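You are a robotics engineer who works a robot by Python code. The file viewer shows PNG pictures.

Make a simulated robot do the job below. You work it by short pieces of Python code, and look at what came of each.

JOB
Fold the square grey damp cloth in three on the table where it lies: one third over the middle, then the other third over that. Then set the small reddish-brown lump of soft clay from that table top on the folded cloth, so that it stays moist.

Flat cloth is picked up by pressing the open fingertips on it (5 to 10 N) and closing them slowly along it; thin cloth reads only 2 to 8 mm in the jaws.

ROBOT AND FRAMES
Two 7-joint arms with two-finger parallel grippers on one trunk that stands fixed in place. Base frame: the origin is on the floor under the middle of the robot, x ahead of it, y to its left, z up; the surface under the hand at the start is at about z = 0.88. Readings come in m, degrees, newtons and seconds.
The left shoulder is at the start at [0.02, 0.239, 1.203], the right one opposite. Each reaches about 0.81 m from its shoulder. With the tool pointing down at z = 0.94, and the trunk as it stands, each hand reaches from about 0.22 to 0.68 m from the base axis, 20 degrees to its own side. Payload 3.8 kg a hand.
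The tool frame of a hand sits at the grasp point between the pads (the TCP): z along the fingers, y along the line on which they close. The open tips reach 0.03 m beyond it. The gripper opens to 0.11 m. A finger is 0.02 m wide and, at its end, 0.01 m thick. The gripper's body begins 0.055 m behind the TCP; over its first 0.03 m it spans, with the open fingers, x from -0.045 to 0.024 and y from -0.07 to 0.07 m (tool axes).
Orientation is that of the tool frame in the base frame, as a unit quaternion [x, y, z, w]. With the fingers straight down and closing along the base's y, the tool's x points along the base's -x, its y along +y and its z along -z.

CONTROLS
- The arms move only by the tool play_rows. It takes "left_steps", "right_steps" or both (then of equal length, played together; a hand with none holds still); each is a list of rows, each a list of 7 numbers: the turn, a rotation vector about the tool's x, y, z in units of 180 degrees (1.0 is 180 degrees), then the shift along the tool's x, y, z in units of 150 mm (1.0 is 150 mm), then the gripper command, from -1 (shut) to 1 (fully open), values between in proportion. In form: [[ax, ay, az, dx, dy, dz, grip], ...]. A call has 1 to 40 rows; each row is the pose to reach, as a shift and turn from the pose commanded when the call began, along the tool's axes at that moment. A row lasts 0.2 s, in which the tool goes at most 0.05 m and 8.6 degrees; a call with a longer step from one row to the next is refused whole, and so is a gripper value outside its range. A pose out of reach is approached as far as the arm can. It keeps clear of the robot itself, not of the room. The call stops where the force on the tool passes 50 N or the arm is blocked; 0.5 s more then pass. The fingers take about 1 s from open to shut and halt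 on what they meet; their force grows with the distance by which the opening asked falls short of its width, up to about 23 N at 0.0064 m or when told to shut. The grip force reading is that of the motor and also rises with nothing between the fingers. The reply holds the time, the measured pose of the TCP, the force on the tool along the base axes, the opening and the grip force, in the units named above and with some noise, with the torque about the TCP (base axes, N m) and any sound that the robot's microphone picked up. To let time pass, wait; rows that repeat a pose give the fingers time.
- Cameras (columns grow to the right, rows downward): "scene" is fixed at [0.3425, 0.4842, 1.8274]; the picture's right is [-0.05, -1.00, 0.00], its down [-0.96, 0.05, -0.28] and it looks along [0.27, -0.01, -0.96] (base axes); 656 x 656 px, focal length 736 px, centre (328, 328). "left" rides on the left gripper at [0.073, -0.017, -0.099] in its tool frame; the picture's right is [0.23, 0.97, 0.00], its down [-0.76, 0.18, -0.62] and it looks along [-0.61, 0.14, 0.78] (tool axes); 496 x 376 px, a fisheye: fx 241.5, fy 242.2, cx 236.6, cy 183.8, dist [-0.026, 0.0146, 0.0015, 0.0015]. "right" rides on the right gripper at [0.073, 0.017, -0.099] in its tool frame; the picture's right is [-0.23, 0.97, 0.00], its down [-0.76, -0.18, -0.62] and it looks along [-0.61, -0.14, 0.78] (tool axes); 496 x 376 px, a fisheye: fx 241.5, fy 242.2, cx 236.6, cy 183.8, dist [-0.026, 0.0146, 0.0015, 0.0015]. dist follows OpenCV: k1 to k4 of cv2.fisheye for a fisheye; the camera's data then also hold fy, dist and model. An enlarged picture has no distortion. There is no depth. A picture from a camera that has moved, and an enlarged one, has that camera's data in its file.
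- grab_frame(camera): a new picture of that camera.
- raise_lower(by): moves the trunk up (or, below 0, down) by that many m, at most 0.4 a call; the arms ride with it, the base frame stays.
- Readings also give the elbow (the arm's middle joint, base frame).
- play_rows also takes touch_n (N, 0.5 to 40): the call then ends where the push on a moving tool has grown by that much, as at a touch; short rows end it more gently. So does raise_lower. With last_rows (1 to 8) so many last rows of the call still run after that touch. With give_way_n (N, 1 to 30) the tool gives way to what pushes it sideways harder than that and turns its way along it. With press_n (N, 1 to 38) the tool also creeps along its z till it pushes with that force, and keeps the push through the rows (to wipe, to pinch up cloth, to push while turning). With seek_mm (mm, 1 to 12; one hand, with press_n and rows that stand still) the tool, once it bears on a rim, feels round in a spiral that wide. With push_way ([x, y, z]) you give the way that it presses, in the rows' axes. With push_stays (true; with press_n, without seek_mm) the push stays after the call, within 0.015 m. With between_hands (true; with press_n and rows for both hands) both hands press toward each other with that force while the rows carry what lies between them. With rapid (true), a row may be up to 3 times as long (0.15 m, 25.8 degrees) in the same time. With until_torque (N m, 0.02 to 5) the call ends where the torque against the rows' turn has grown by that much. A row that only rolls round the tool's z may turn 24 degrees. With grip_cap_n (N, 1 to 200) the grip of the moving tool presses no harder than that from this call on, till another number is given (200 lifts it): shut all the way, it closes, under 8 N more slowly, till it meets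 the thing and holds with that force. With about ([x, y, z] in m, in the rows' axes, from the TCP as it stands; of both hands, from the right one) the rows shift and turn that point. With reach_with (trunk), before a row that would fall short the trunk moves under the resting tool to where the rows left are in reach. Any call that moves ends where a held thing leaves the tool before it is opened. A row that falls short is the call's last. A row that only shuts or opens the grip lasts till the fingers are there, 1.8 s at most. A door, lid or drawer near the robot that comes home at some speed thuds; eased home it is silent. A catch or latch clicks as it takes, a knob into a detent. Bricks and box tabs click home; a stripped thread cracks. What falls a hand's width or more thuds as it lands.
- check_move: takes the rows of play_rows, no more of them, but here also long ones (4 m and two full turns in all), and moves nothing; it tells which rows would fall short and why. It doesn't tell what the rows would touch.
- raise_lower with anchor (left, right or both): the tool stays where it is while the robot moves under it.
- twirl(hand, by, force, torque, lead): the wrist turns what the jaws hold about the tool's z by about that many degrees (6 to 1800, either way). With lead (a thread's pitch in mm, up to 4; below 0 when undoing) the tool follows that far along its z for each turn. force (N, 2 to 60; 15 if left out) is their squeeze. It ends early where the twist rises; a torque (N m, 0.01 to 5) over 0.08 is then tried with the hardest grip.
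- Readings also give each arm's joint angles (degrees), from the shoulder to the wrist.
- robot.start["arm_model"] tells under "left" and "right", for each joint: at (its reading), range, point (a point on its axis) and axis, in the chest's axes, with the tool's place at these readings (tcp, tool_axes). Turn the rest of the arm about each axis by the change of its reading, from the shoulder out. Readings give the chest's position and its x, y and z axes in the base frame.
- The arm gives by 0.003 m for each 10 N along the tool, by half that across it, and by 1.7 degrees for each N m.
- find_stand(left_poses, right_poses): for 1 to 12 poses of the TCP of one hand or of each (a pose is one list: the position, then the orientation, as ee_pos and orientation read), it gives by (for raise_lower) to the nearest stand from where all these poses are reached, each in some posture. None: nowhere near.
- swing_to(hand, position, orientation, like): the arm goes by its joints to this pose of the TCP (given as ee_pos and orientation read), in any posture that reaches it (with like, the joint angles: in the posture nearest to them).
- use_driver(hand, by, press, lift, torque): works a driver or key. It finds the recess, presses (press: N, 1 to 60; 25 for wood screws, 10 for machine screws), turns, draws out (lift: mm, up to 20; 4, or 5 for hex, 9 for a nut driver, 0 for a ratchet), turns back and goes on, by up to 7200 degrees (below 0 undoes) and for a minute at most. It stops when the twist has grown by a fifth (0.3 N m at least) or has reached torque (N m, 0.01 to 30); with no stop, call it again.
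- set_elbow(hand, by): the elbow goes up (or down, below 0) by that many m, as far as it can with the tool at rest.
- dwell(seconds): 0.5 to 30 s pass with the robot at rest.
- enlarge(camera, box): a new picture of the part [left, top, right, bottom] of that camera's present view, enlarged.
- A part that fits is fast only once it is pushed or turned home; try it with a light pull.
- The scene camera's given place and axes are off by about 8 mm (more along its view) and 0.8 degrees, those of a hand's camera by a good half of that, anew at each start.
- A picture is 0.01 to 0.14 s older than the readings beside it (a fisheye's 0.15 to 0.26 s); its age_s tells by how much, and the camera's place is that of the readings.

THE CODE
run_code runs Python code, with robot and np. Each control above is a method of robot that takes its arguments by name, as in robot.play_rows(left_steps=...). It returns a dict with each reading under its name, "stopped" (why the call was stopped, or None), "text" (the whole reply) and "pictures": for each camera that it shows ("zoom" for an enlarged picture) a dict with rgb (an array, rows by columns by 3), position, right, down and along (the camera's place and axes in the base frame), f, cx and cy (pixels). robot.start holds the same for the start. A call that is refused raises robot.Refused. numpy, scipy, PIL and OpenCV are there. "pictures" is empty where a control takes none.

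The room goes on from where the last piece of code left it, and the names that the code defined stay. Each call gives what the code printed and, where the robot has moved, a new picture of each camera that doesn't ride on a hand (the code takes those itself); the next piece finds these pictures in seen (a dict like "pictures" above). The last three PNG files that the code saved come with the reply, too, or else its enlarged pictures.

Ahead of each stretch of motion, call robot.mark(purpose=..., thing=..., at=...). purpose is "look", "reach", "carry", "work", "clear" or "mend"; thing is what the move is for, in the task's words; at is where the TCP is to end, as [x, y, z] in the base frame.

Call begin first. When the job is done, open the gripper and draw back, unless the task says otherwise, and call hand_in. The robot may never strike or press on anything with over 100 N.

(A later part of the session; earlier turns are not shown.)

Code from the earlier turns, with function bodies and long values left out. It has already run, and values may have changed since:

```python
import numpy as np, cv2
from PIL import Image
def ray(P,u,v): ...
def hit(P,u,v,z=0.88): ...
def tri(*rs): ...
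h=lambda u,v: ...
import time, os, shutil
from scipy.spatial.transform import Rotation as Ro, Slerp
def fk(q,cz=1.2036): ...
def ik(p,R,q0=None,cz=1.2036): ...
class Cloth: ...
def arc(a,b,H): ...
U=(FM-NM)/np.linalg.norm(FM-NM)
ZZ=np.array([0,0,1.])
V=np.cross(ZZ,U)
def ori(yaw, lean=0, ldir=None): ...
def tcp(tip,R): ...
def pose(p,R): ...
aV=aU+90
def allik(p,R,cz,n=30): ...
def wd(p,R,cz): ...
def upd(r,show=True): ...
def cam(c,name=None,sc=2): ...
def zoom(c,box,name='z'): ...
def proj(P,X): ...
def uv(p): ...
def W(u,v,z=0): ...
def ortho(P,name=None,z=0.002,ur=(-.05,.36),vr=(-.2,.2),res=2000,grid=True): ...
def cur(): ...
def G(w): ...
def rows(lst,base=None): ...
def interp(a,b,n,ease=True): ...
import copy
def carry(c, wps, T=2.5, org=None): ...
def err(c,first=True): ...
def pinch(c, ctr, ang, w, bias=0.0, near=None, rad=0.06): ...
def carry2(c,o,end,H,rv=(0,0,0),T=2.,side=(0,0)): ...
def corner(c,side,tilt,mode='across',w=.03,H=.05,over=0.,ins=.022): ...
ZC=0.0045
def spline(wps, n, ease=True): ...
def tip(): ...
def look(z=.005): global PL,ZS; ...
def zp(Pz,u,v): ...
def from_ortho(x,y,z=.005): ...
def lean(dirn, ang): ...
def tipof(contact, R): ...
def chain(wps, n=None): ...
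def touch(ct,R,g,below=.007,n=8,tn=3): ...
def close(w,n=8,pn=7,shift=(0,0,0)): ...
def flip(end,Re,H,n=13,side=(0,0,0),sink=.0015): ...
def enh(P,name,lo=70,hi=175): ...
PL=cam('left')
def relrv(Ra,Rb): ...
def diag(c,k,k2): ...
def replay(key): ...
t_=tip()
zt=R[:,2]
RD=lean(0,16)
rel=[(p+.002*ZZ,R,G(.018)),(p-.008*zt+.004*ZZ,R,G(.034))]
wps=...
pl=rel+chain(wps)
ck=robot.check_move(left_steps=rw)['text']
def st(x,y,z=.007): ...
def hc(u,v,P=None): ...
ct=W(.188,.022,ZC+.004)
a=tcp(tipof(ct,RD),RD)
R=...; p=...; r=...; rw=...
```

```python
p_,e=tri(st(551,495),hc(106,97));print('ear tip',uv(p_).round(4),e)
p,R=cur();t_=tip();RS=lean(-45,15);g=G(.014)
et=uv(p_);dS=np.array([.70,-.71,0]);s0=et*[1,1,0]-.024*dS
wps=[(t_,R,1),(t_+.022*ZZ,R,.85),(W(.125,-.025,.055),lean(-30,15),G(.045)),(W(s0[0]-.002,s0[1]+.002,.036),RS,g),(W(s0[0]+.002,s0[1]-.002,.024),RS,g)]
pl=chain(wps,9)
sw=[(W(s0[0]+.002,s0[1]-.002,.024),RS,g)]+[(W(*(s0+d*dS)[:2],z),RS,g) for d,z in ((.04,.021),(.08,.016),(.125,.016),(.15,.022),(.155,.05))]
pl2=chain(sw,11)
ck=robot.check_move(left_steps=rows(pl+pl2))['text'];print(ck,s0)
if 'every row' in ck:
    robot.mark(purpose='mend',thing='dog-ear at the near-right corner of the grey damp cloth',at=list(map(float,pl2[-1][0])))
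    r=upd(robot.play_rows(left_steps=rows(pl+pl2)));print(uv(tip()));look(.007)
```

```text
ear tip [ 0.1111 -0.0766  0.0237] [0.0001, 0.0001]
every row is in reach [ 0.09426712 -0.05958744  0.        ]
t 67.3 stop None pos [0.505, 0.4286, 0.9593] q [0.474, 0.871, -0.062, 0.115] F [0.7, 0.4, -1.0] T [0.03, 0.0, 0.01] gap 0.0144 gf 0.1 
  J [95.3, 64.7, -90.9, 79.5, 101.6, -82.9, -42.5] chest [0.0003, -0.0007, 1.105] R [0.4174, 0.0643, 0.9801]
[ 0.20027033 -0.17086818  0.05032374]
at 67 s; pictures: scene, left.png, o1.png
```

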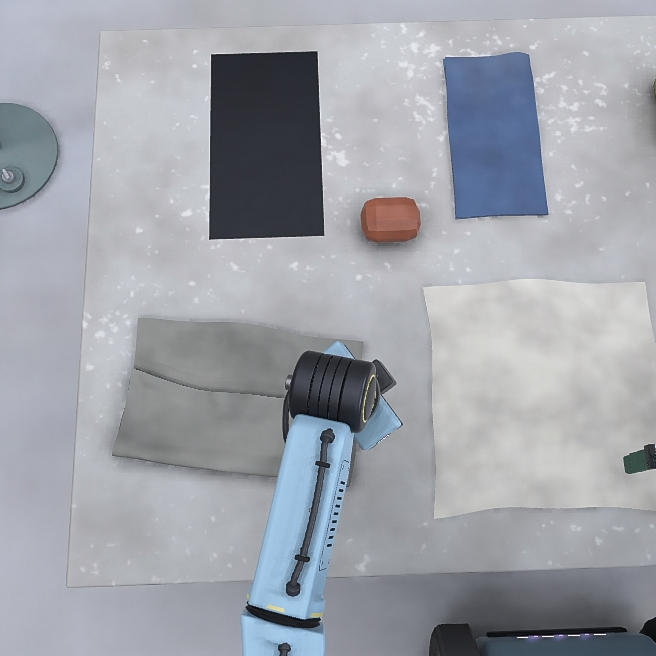

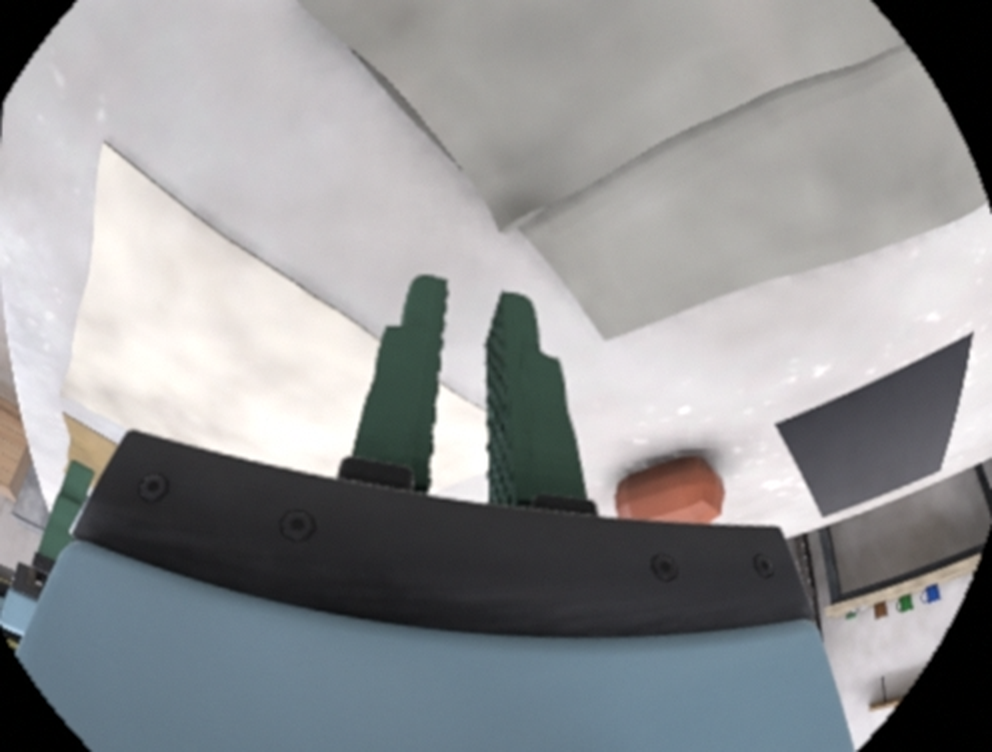

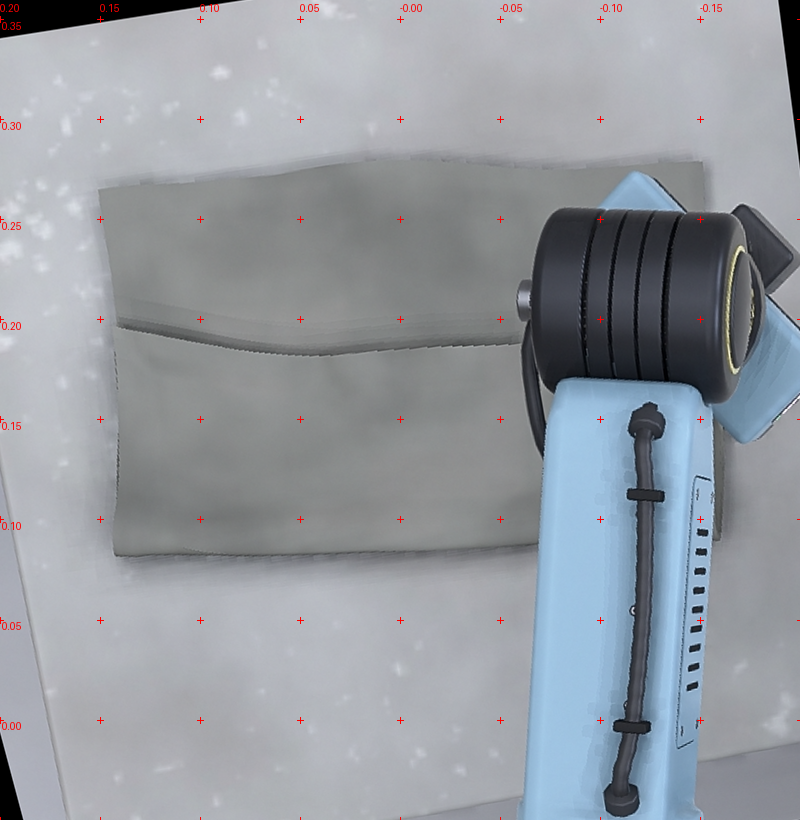

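```python
for p in [(501,230),(560,198),(650,145),(760,92)]: print('edge',uv(hit(PL,*h(p[0]+4,p[1]-10),z=.890)).round(3))
print('FR',uv(hit(PL,*h(607+4,338-10),z=.8845)).round(3))
RB=Ro.from_rotvec(V*np.radians(2.2)).as_matrix()@ori(aV,11,aV)
gB=.070;ctB=W(.174,.008,ZC+.001);tB=tipof(ctB,RB);aB=tcp(tB,RB)
print('finger heights',[(uv(tB+y*RB[:,1])).round(4) for y in (-.04,.04)],wd(aB,RB,1.104))
p,R=cur();t_=tip()
pl=chain([(t_,R,G(.014)),(W(.185,-.07,.052),Slerp([0,1],Ro.from_matrix([R,RB]))(.65).as_matrix(),G(.05)),(tB+.03*ZZ,RB,G(gB)),(tB+.011*ZZ,RB,G(gB))])
ck=robot.check_move(left_steps=rows(pl))['text'];print(len(pl),ck)
if 'every row' in ck:
    robot.mark(purpose='mend',thing='draw the near third of the grey damp cloth back to a true third',at=list(map(float,aB)))
    r=upd(robot.play_rows(left_steps=rows(pl)))
    r=upd(robot.play_rows(left_steps=rows(interp((aB+.011*ZZ,RB,G(gB)),(aB-.006*ZZ,RB,G(gB)),6,False)),touch_n=5));print(uv(tip()))
    p,R=cur();print('tilt',np.degrees(np.arcsin(R[2,1])));look(.007)
```

```text
edge [ 0.204 -0.161  0.01 ]
edge [ 0.201 -0.136  0.01 ]
edge [ 0.195 -0.099  0.01 ]
edge [ 0.19  -0.056  0.01 ]
FR [ 0.284 -0.149  0.004]
finger heights [array([0.1341, 0.0159, 0.0086]), array([0.214 , 0.0159, 0.0055])] 0.5990654288707534
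10 every row is in reach
t 70.1 stop None pos [0.5208, 0.606, 0.9277] q [0.772, 0.629, 0.063, -0.075] F [0.6, -0.1, 0.6] T [-0.01, 0.01, 0.03] gap 0.0703 gf 0.1 
  J [94.0, 53.9, -97.0, 43.2, 83.3, -87.0, -112.1] chest [-0.0005, 0.0007, 1.1038] R [0.4173, 0.0644, 0.9801]
t 72.0 stop stopped in row 6 (left hand): the force on the tool changed by as much as was asked; the commanded pose now lies on the row's line, as far along as the tool got pos [0.5224, 0.6034, 0.9162] q [0.772, 0.628, 0.062, -0.076] F [-0.1, 0.2, 2.2] T [0.01, 0.03, -0.01] gap 0.0668 gf 0.5 
  J [92.5, 53.7, -96.6, 43.2, 83.2, -85.9, -111.7] chest [-0.0006, 0.0005, 1.1038] R [0.4172, 0.0642, 0.9801]
[0.17546094 0.01511142 0.00677721]
tilt -2.262193852811097
at 72 s; pictures: scene, left.png, o1.png
```

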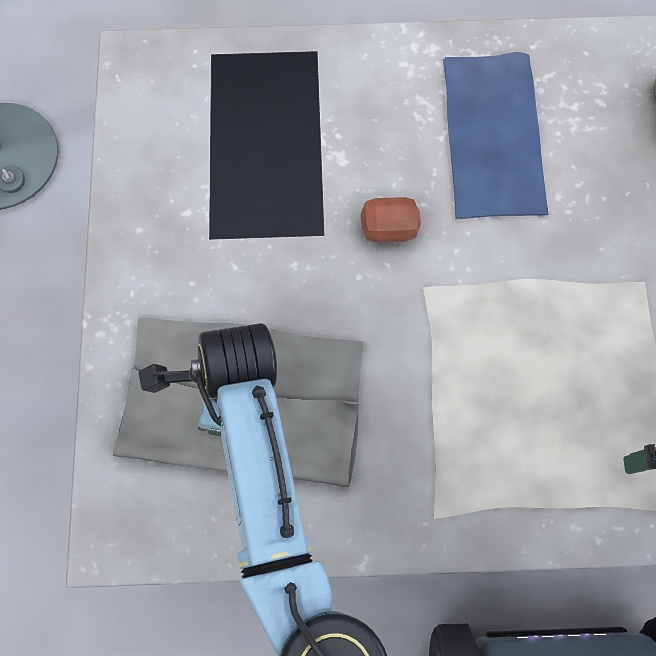

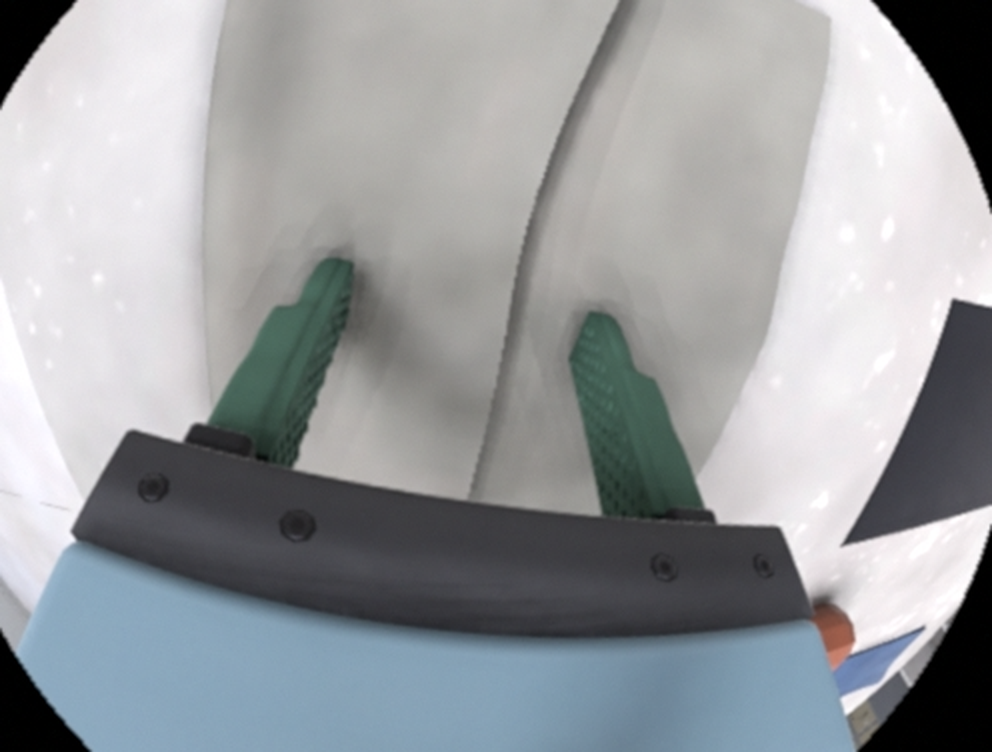

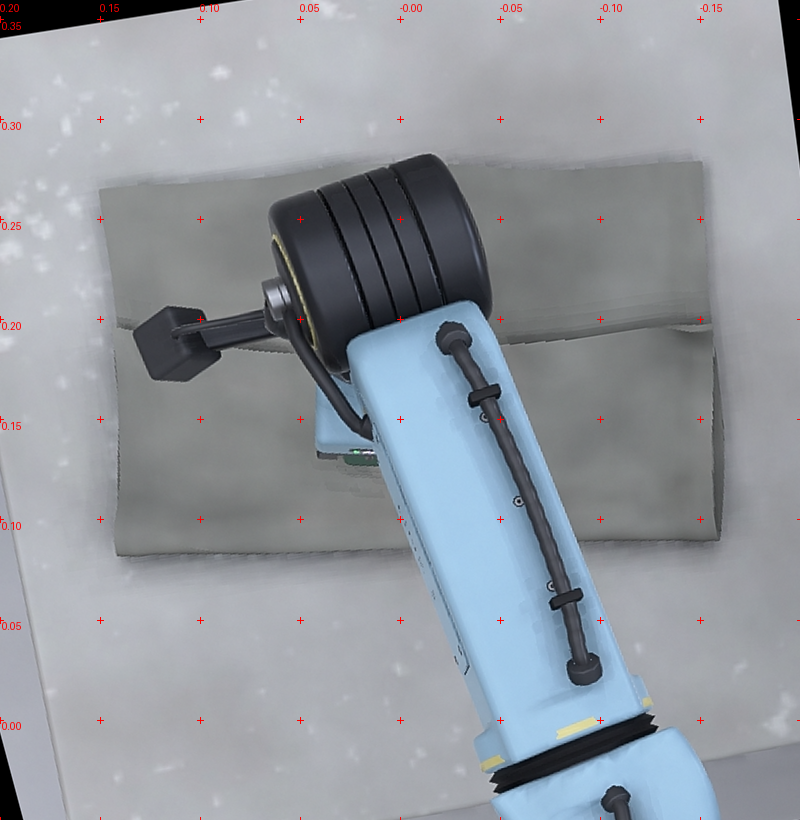

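```python
p,R=cur();pw=list(map(float,R.T@-ZZ))
r=upd(robot.play_rows(left_steps=[[0,0,0,0,0,0,G(.067)]]*4,press_n=6,push_way=pw))
F=np.array(r['left_contact_force']);T=np.array(r['left_wrist_torque']);Tc=T-np.cross(0.03*R[:,2],F)
print('N1-N2',-(Tc@V)/.037,'sum',F[2],uv(tip()))
```

```text
t 73.0 stop None pos [0.5212, 0.6019, 0.9157] q [0.771, 0.629, 0.063, -0.075] F [-0.5, 0.6, 5.8] T [-0.01, 0.04, 0.0] gap 0.0668 gf 0.5 
  J [92.4, 53.8, -96.5, 43.3, 83.2, -85.7, -111.7] chest [-0.0008, 0.0003, 1.1038] R [0.417, 0.064, 0.9802]
N1-N2 -0.33522719038203863 sum 5.8 [0.17466342 0.01340832 0.00627583]
at 73 s; pictures: scene
```

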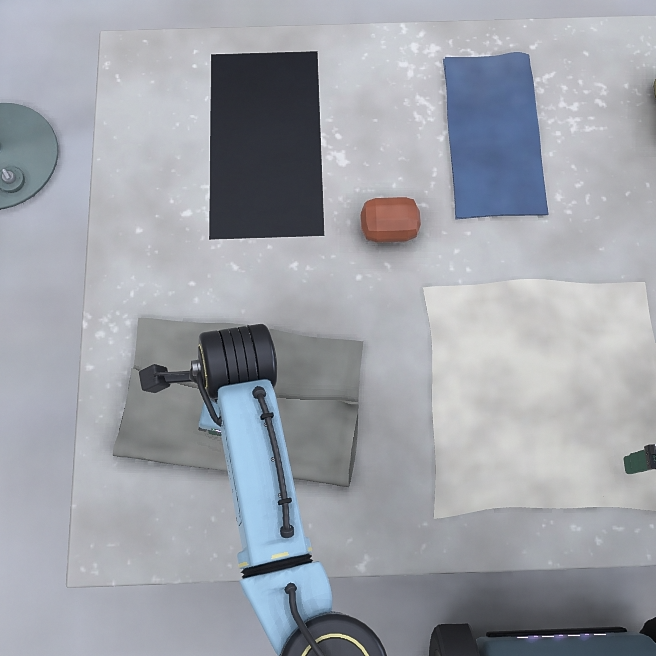

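```python
p,R=cur();n=7;d=R.T@(-.014*U)/.15;rv=R.T@V*(-.35)/180
rw=[list(map(float,np.r_[rv*k/n,d*k/n]))+[G(.067+.028*k/n)] for k in range(1,n+1)]
r=upd(robot.play_rows(left_steps=rw,press_n=6,push_way=pw));print(uv(tip()));look(.007)
```

```text
t 74.8 stop None pos [0.5087, 0.6048, 0.9141] q [0.772, 0.628, 0.066, -0.07] F [2.3, -0.4, 5.6] T [-0.02, -0.05, -0.02] gap 0.0944 gf 0.0 
  J [92.5, 57.9, -96.0, 49.5, 82.8, -85.6, -109.6] chest [-0.0003, -0.0014, 1.1047] R [0.4172, 0.0639, 0.9802]
[0.16218805 0.01368332 0.00465557]
at 75 s; pictures: scene, left.png, o1.png
```

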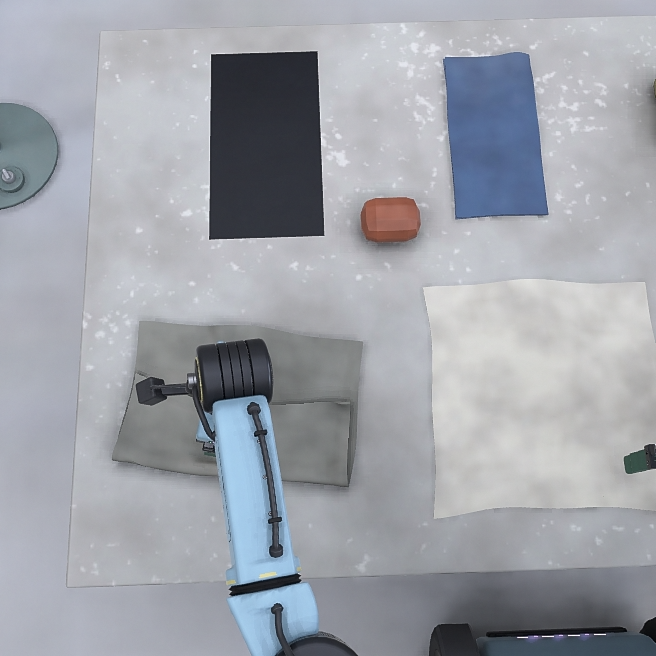

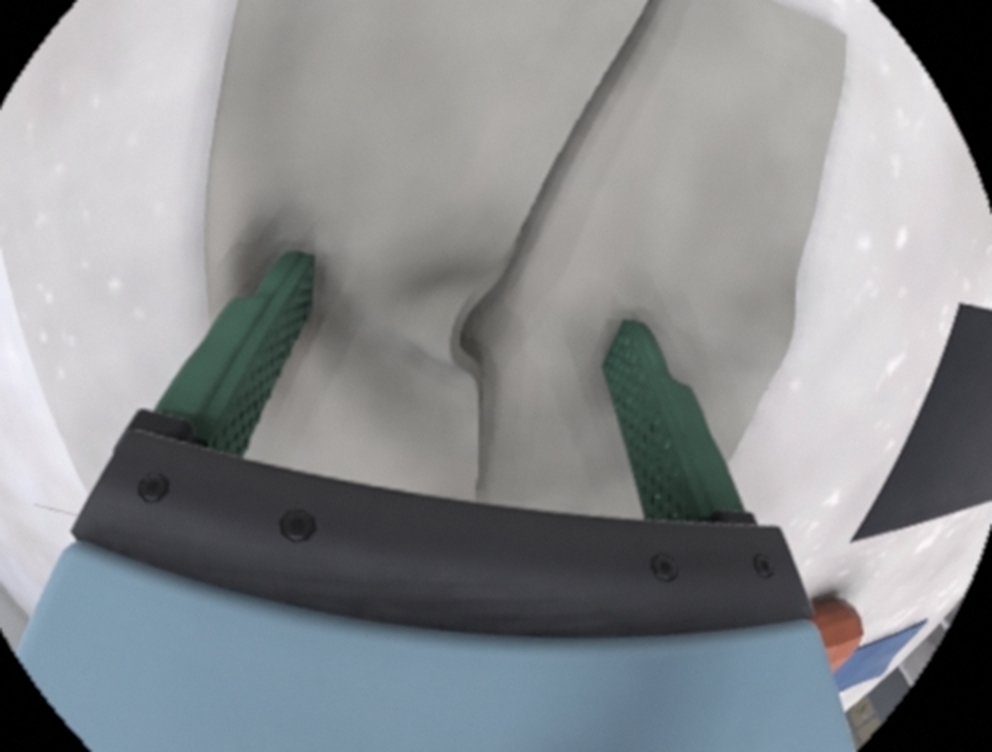

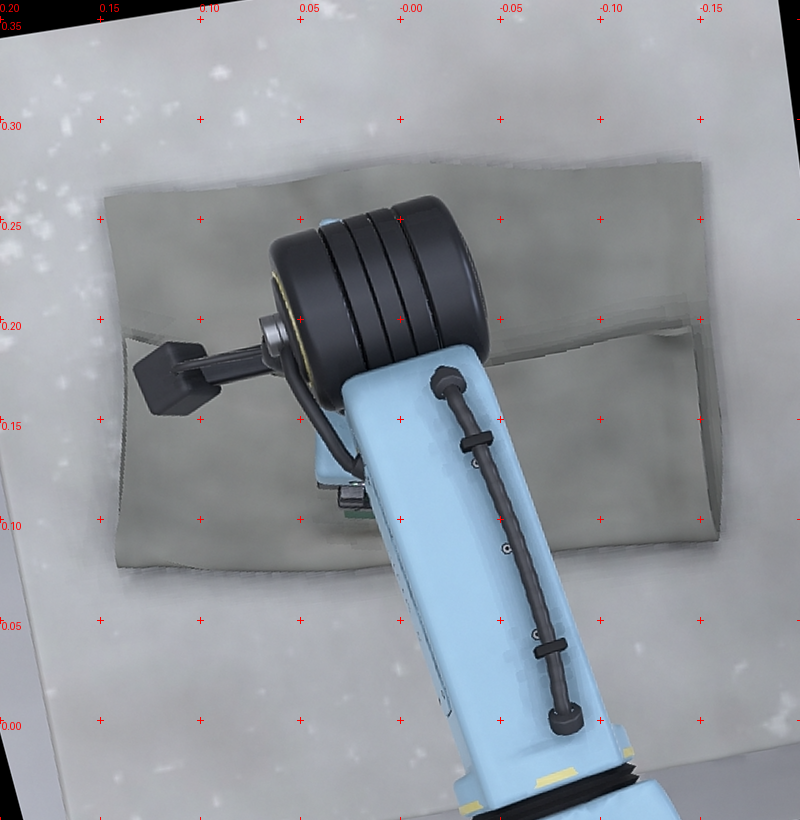

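```python
def folded(key,sc,muc=1.0,mu=.6):
    c=C2(25,*key,mu=mu,muc=muc);c.pin=np.arange(25);a=c.x[c.pin].copy()
    c.run(c.pin,lambda t:a+np.array([sc*(1-np.cos(np.pi*t))-.008*t,0,.8*sc*np.sin(np.pi*t)+.005*t]),2.);c.run(T=.5);return c
def spread(c,v0,u2,u1,d):
    top=c.x0[:,0]<.1
    m2=np.where(top&(np.abs(c.x[:,1]-v0)<.0095)&(np.abs(c.x[:,0]-u2)<.008))[0]
    m1=np.where(~top&(np.abs(c.x[:,1]-v0)<.0095)&(np.abs(c.x[:,0]-u1)<.008))[0]
    pin=np.r_[m2,m1];a=c.x[pin].copy();b=a.copy();b[:len(m2),2]=.0035;c.run(pin,lambda t:a+(b-a)*t,.3);e=b.copy();e[:len(m2),0]-=d
    c.run(pin,lambda t:b+(e-b)*t,1.);c.run(T=.5)
def edge(c): return (c.x[[24,18,12,6,0],0]*1000).round(0)
t0=time.time();sheet=Image.new('RGB',(1800,600),'white')
for a_,muc in enumerate((.6,1.2)):
    c0=folded((.012,1.),.114,muc);print('start',edge(c0));spread(c0,.013,.158,.23,.024);print('mid',edge(c0));sheet.paste(c0.img(),(0,300*a_))
    for b_,(v0,u2) in enumerate([(.115,.16),(.09,.16),(.115,.185),(.135,.16),(.09,.185)]):
        c=copy.deepcopy(c0);spread(c,v0,u2,.24,.026);e1=edge(c);spread(c,-v0,u2,.24,.026);print(v0,u2,e1,edge(c));sheet.paste(c.img(txt=f'{v0} {u2}'),(300+300*b_,300*a_))
sheet.save('sim.png');print(time.time()-t0)
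```

```text
start [227. 227. 227. 227. 227.]
mid [199. 203. 208. 214. 220.]
0.115 0.16 [175. 187. 200. 211. 223.] [184. 189. 193. 198. 202.]
0.09 0.16 [173. 184. 196. 208. 219.] [175. 177. 180. 185. 190.]
0.115 0.185 [175. 186. 198. 209. 220.] [176. 182. 189. 196. 202.]
0.135 0.16 [176. 189. 201. 212. 224.] [188. 192. 197. 201. 204.]
0.09 0.185 [173. 184. 195. 205. 215.] [174. 176. 177. 182. 187.]
start [227. 227. 227. 227. 227.]
mid [210. 213. 215. 219. 222.]
0.115 0.16 [187. 198. 208. 218. 227.] [198. 200. 201. 201. 202.]
0.09 0.16 [183. 194. 205. 216. 226.] [193. 195. 198. 200. 202.]
0.115 0.185 [191. 200. 209. 219. 227.] [201. 201. 201. 201. 202.]
0.135 0.16 [190. 200. 209. 219. 227.] [201. 201. 201. 201. 202.]
0.09 0.185 [193. 200. 208. 217. 226.] [197. 199. 201. 201. 202.]
19.26399064064026
at 75 s; pictures: sim.png
```

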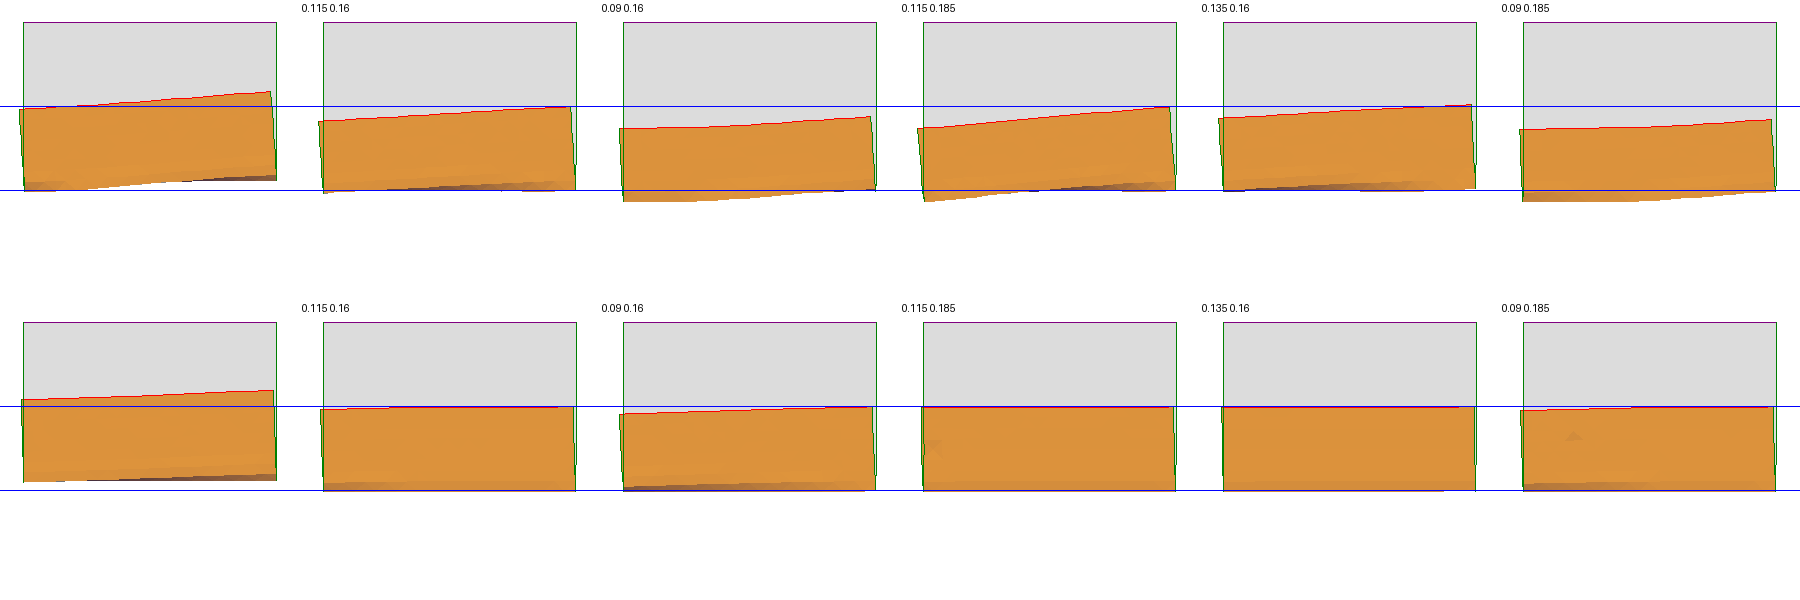

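```python
def spread_pose(u,v,ln,tilt=2.6):
    R=Ro.from_rotvec(V*np.radians(tilt)).as_matrix()@ori(aV,ln,aV);t=tipof(W(u,v,ZC+.001),R);return t,R
tB,RB=spread_pose(.178,.11,35);gB=.06
p,R=cur();t_=tip()
pl=[(p+.008*ZZ,R,G(.0944))]+chain([(t_+.008*ZZ,R,G(.0944)),(t_+.03*ZZ+.008*V,R,G(.088)),(tB+.035*ZZ-.02*V,spread_pose(0,0,31)[1],G(.065)),(tB+.016*ZZ,RB,G(gB))])
rw=rows(pl,(p-.0015*ZZ,R));ck=robot.check_move(left_steps=rw+rows([(tcp(tB,RB),RB,0)]))['text'];print(len(pl),ck,wd(tcp(tB,RB),RB,1.104))
if 'every row' in ck:
    robot.mark(purpose='mend',thing='draw the left end of the near third of the grey damp cloth back',at=list(map(float,tcp(tB,RB))))
    r=upd(robot.play_rows(left_steps=rw));print(uv(tip()));look(.007)
```

```text
7 every row is in reach 0.6145608098753955
t 76.8 stop None pos [0.5425, 0.6932, 0.9302] q [0.744, 0.597, 0.213, -0.21] F [0.1, -0.9, -0.6] T [0.03, 0.02, 0.03] gap 0.0595 gf 0.1 
  J [90.7, 47.3, -99.5, 27.8, 65.7, -72.0, -115.9] chest [-0.0001, -0.001, 1.1047] R [0.4173, 0.0642, 0.9801]
[0.17675044 0.11844698 0.02557129]
at 77 s; pictures: scene, left.png, o1.png
```

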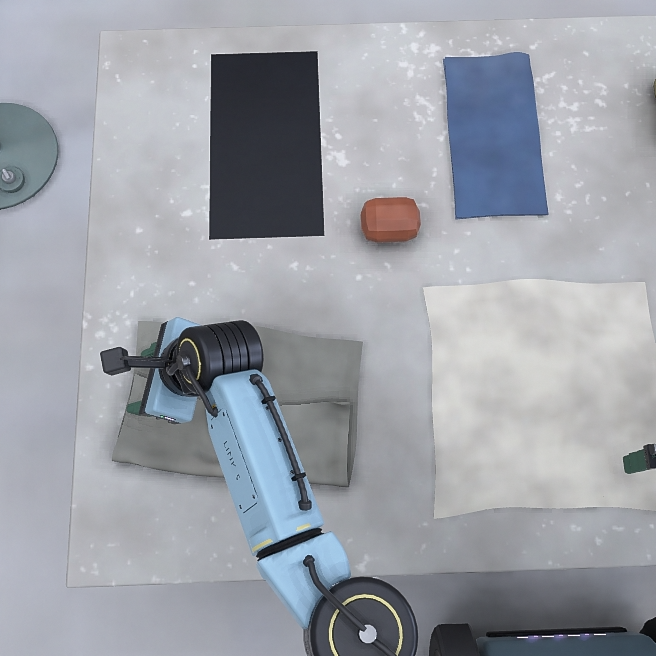

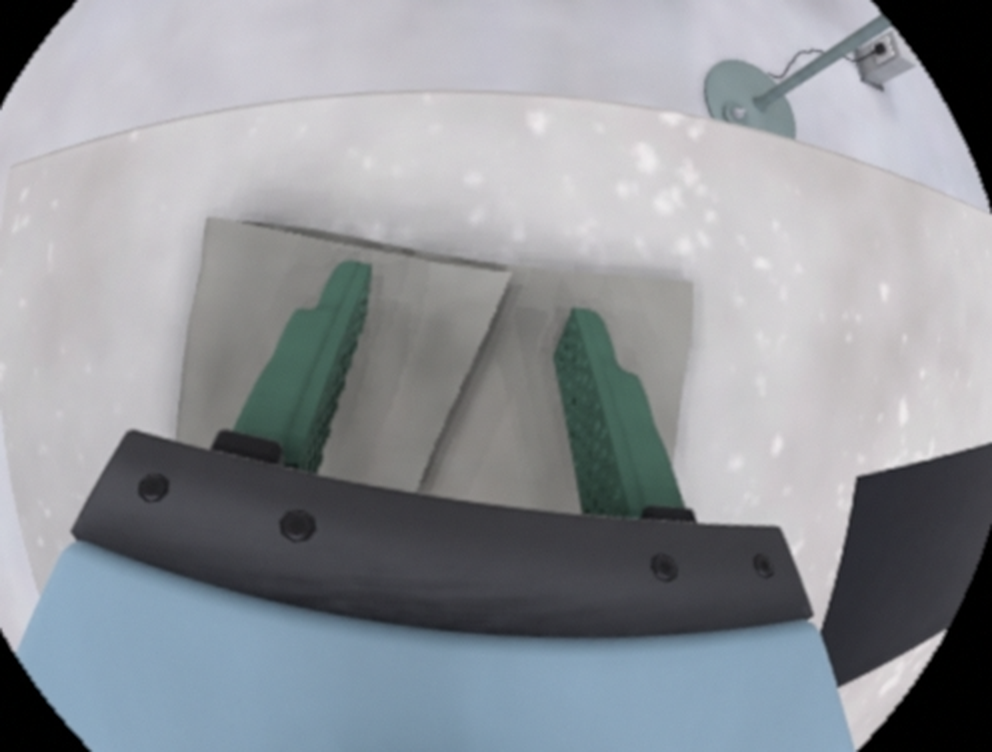

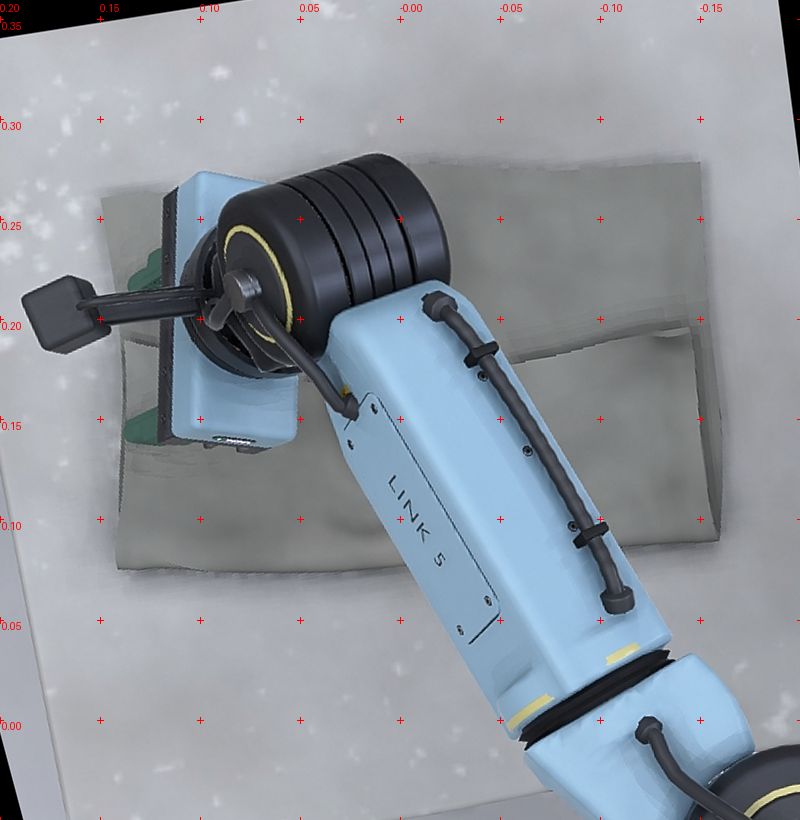

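```python
def spread_do(tB,RB,gB,amt,dt=-.4):
    aB=tcp(tB,RB);p,R=cur()
    pl=[(aB+.008*ZZ,RB,G(gB))]+interp((aB+.008*ZZ,RB,G(gB)),(aB-.006*ZZ,RB,G(gB)),5,False)
    r=upd(robot.play_rows(left_steps=rows(pl),touch_n=4));print(uv(tip()))
    if not r['stopped'] or uv(tip())[2]>uv(tB)[2]+.004: print('no clean touch');return r
    p,R=cur();n=7;d=R.T@(-(amt/2+.001)*U)/.15;rv=R.T@V*dt/180;g0=r['left_finger_gap']
    rw=[[0,0,0,0,0,0,G(g0)]]*2+[list(map(float,np.r_[rv*k/n,d*k/n]))+[G(g0+amt*k/n)] for k in range(1,n+1)]
    r=upd(robot.play_rows(left_steps=rw,press_n=6,push_way=list(map(float,R.T@-ZZ))));print(uv(tip()));return r
r=spread_do(tB,RB,gB,.025);look(.007)
```

```text
t 78.7 stop stopped in row 6 (left hand): the force on the tool changed by as much as was asked; the commanded pose now lies on the row's line, as far along as the tool got pos [0.5437, 0.6894, 0.915] q [0.742, 0.597, 0.224, -0.208] F [0.5, 0.0, 2.8] T [0.06, -0.02, 0.01] gap 0.0595 gf 0.1 
  J [88.9, 48.8, -99.3, 31.4, 64.6, -70.5, -112.4] chest [-0.0002, -0.0011, 1.1047] R [0.4172, 0.0642, 0.9801]
[0.17916106 0.11533138 0.01060409]
t 80.8 stop None pos [0.5307, 0.6909, 0.9144] q [0.742, 0.597, 0.229, -0.204] F [1.4, -0.6, 5.7] T [0.02, -0.08, -0.05] gap 0.084 gf 0.1 
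  J [89.5, 54.0, -99.5, 40.4, 62.9, -71.1, -108.5] chest [-0.0002, -0.0017, 1.1047] R [0.4177, 0.0635, 0.9787]
[0.16648382 0.11424578 0.01003761]
at 81 s; pictures: scene, left.png, o1.png
```

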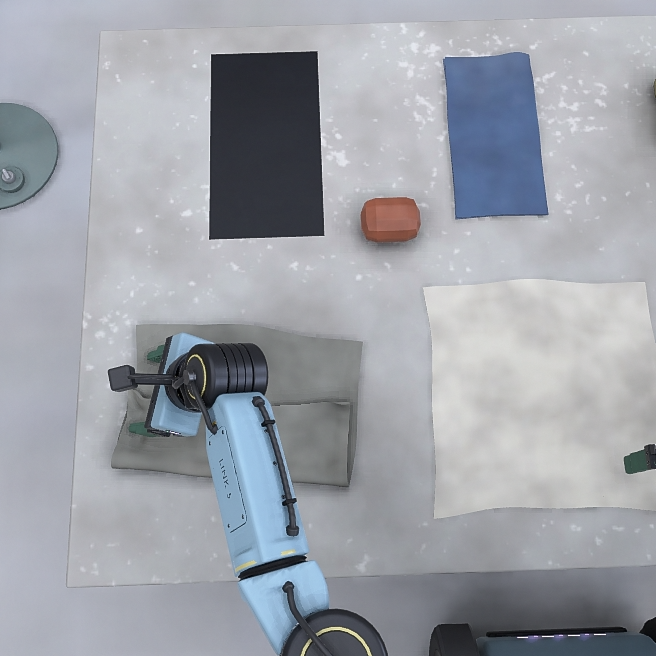

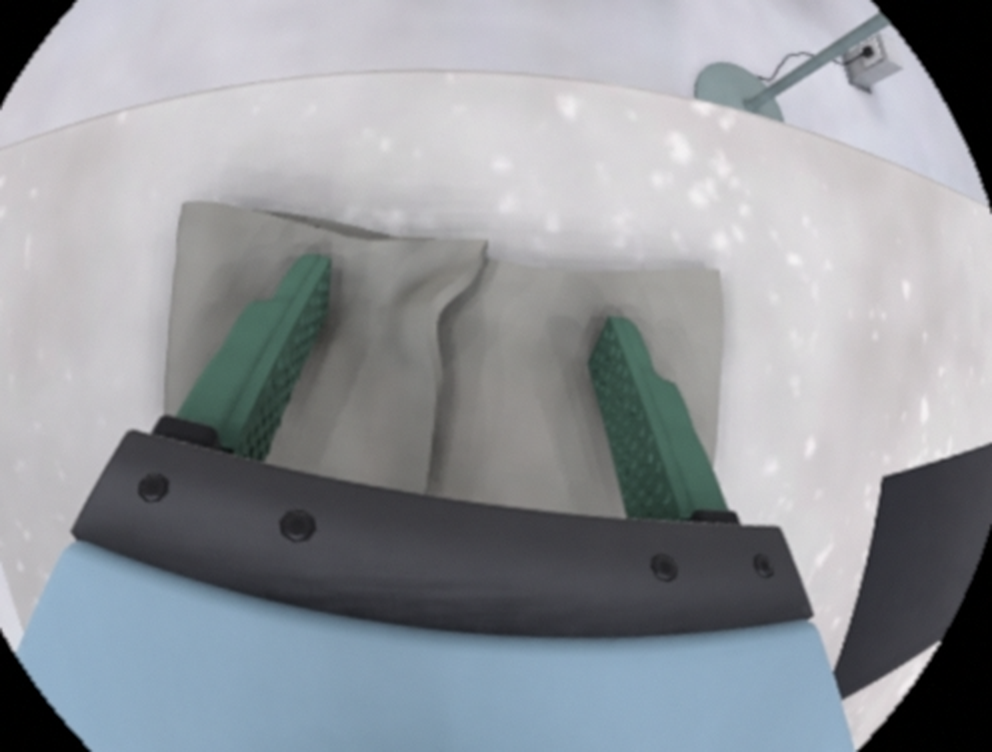

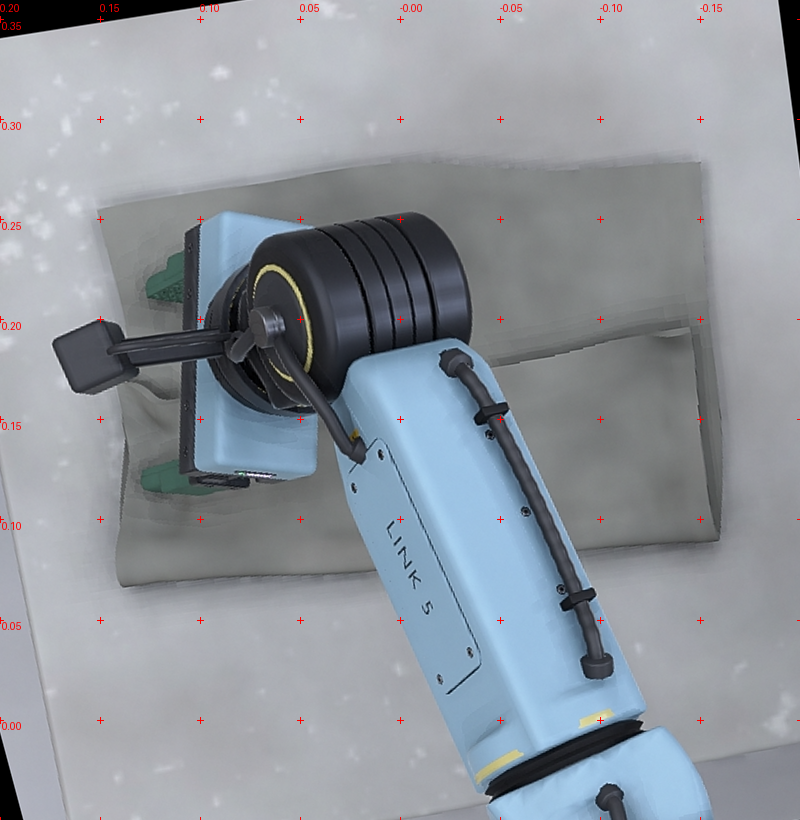

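```python
tB,RB=spread_pose(.186,-.118,20,2.8);gB=.06
p,R=cur();t_=tip()
pl=[(p+.008*ZZ,R,G(.084))]+chain([(t_+.008*ZZ,R,G(.084)),(t_+.03*ZZ-.012*V,R,G(.08)),(tB+.038*ZZ+.03*V,spread_pose(0,0,22)[1],G(.062)),(tB+.016*ZZ,RB,G(gB))],10)
rw=rows(pl,(p-.0015*ZZ,R));ck=robot.check_move(left_steps=rw)['text'];print(len(pl),ck,wd(tcp(tB,RB),RB,1.104))
if 'every row' in ck:
    robot.mark(purpose='mend',thing='draw the right end of the near third of the grey damp cloth back',at=list(map(float,tcp(tB,RB))))
    r=upd(robot.play_rows(left_steps=rw));print(uv(tip()));look(.007)
```

```text
11 every row is in reach 0.5113158206421204
t 83.4 stop None pos [0.5069, 0.4764, 0.932] q [0.766, 0.62, 0.114, -0.127] F [0.4, 0.2, 0.4] T [-0.04, -0.02, 0.01] gap 0.0638 gf 0.1 
  J [93.9, 57.7, -94.7, 79.6, 73.6, -95.4, -81.0] chest [0.0009, 0.0, 1.1035] R [0.4168, 0.0642, 0.978]
[ 0.18550834 -0.10817355  0.02374701]
at 83 s; pictures: scene, left.png, o1.png
```

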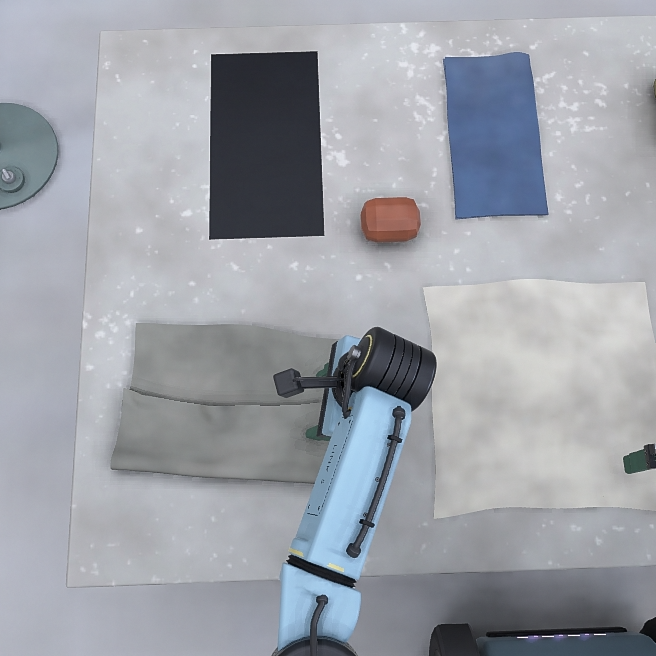

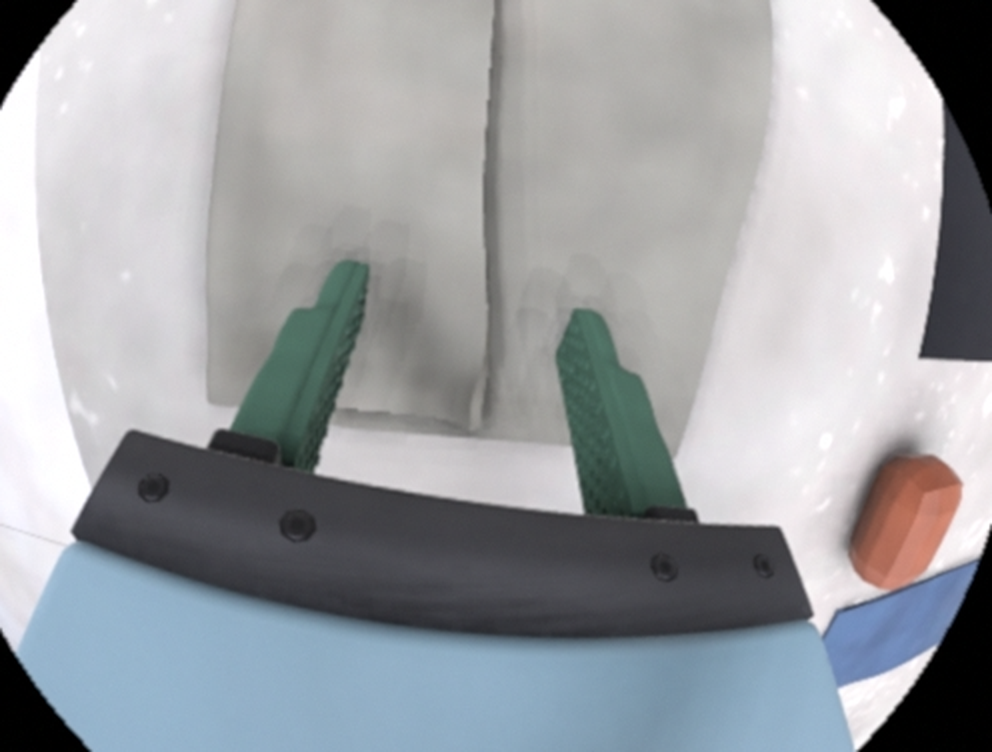

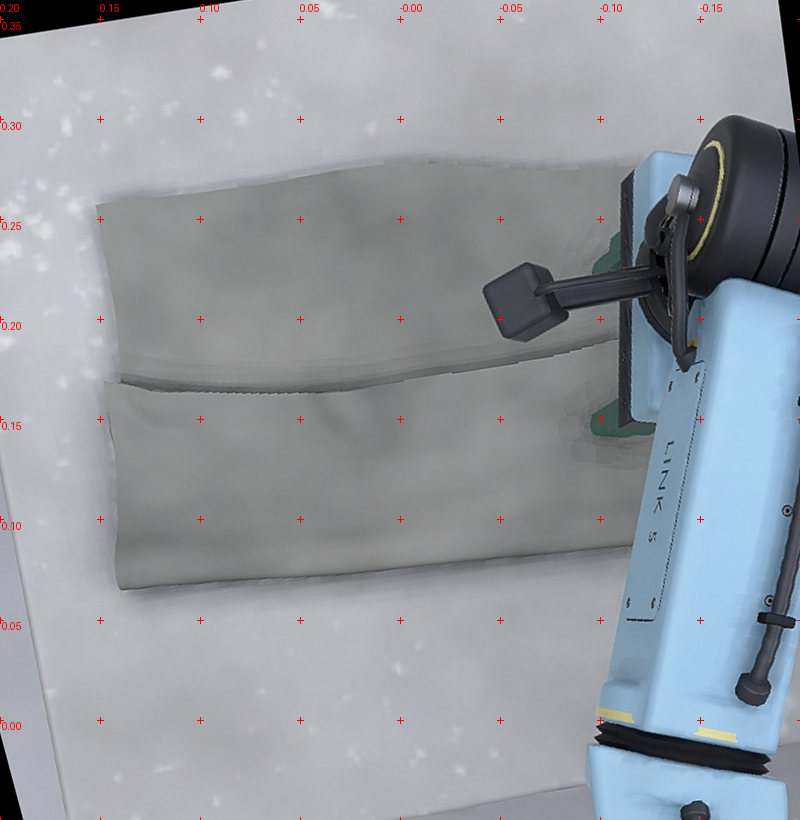

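```python
r=spread_do(tB,RB,.0638,.021);look(.007)
```

```text
t 85.2 stop stopped in row 6 (left hand): the force on the tool changed by as much as was asked; the commanded pose now lies on the row's line, as far along as the tool got pos [0.5062, 0.4741, 0.9163] q [0.765, 0.62, 0.121, -0.127] F [0.6, 1.4, 2.3] T [0.0, -0.02, 0.03] gap 0.0642 gf 0.0 
  J [92.1, 57.9, -94.8, 80.9, 72.4, -93.7, -79.1] chest [0.0008, -0.0001, 1.1035] R [0.4168, 0.0641, 0.978]
[ 0.18554317 -0.11025773  0.00814547]
t 87.4 stop None pos [0.4968, 0.4738, 0.9168] q [0.765, 0.619, 0.126, -0.125] F [1.5, -0.4, 6.1] T [-0.04, -0.22, 0.01] gap 0.0852 gf 0.2 
  J [91.9, 60.1, -94.6, 84.3, 71.7, -93.6, -78.0] chest [0.0007, -0.0003, 1.1035] R [0.4167, 0.0639, 0.9781]
[ 0.17668325 -0.11229229  0.00869027]
at 87 s; pictures: scene, left.png, o1.png
```

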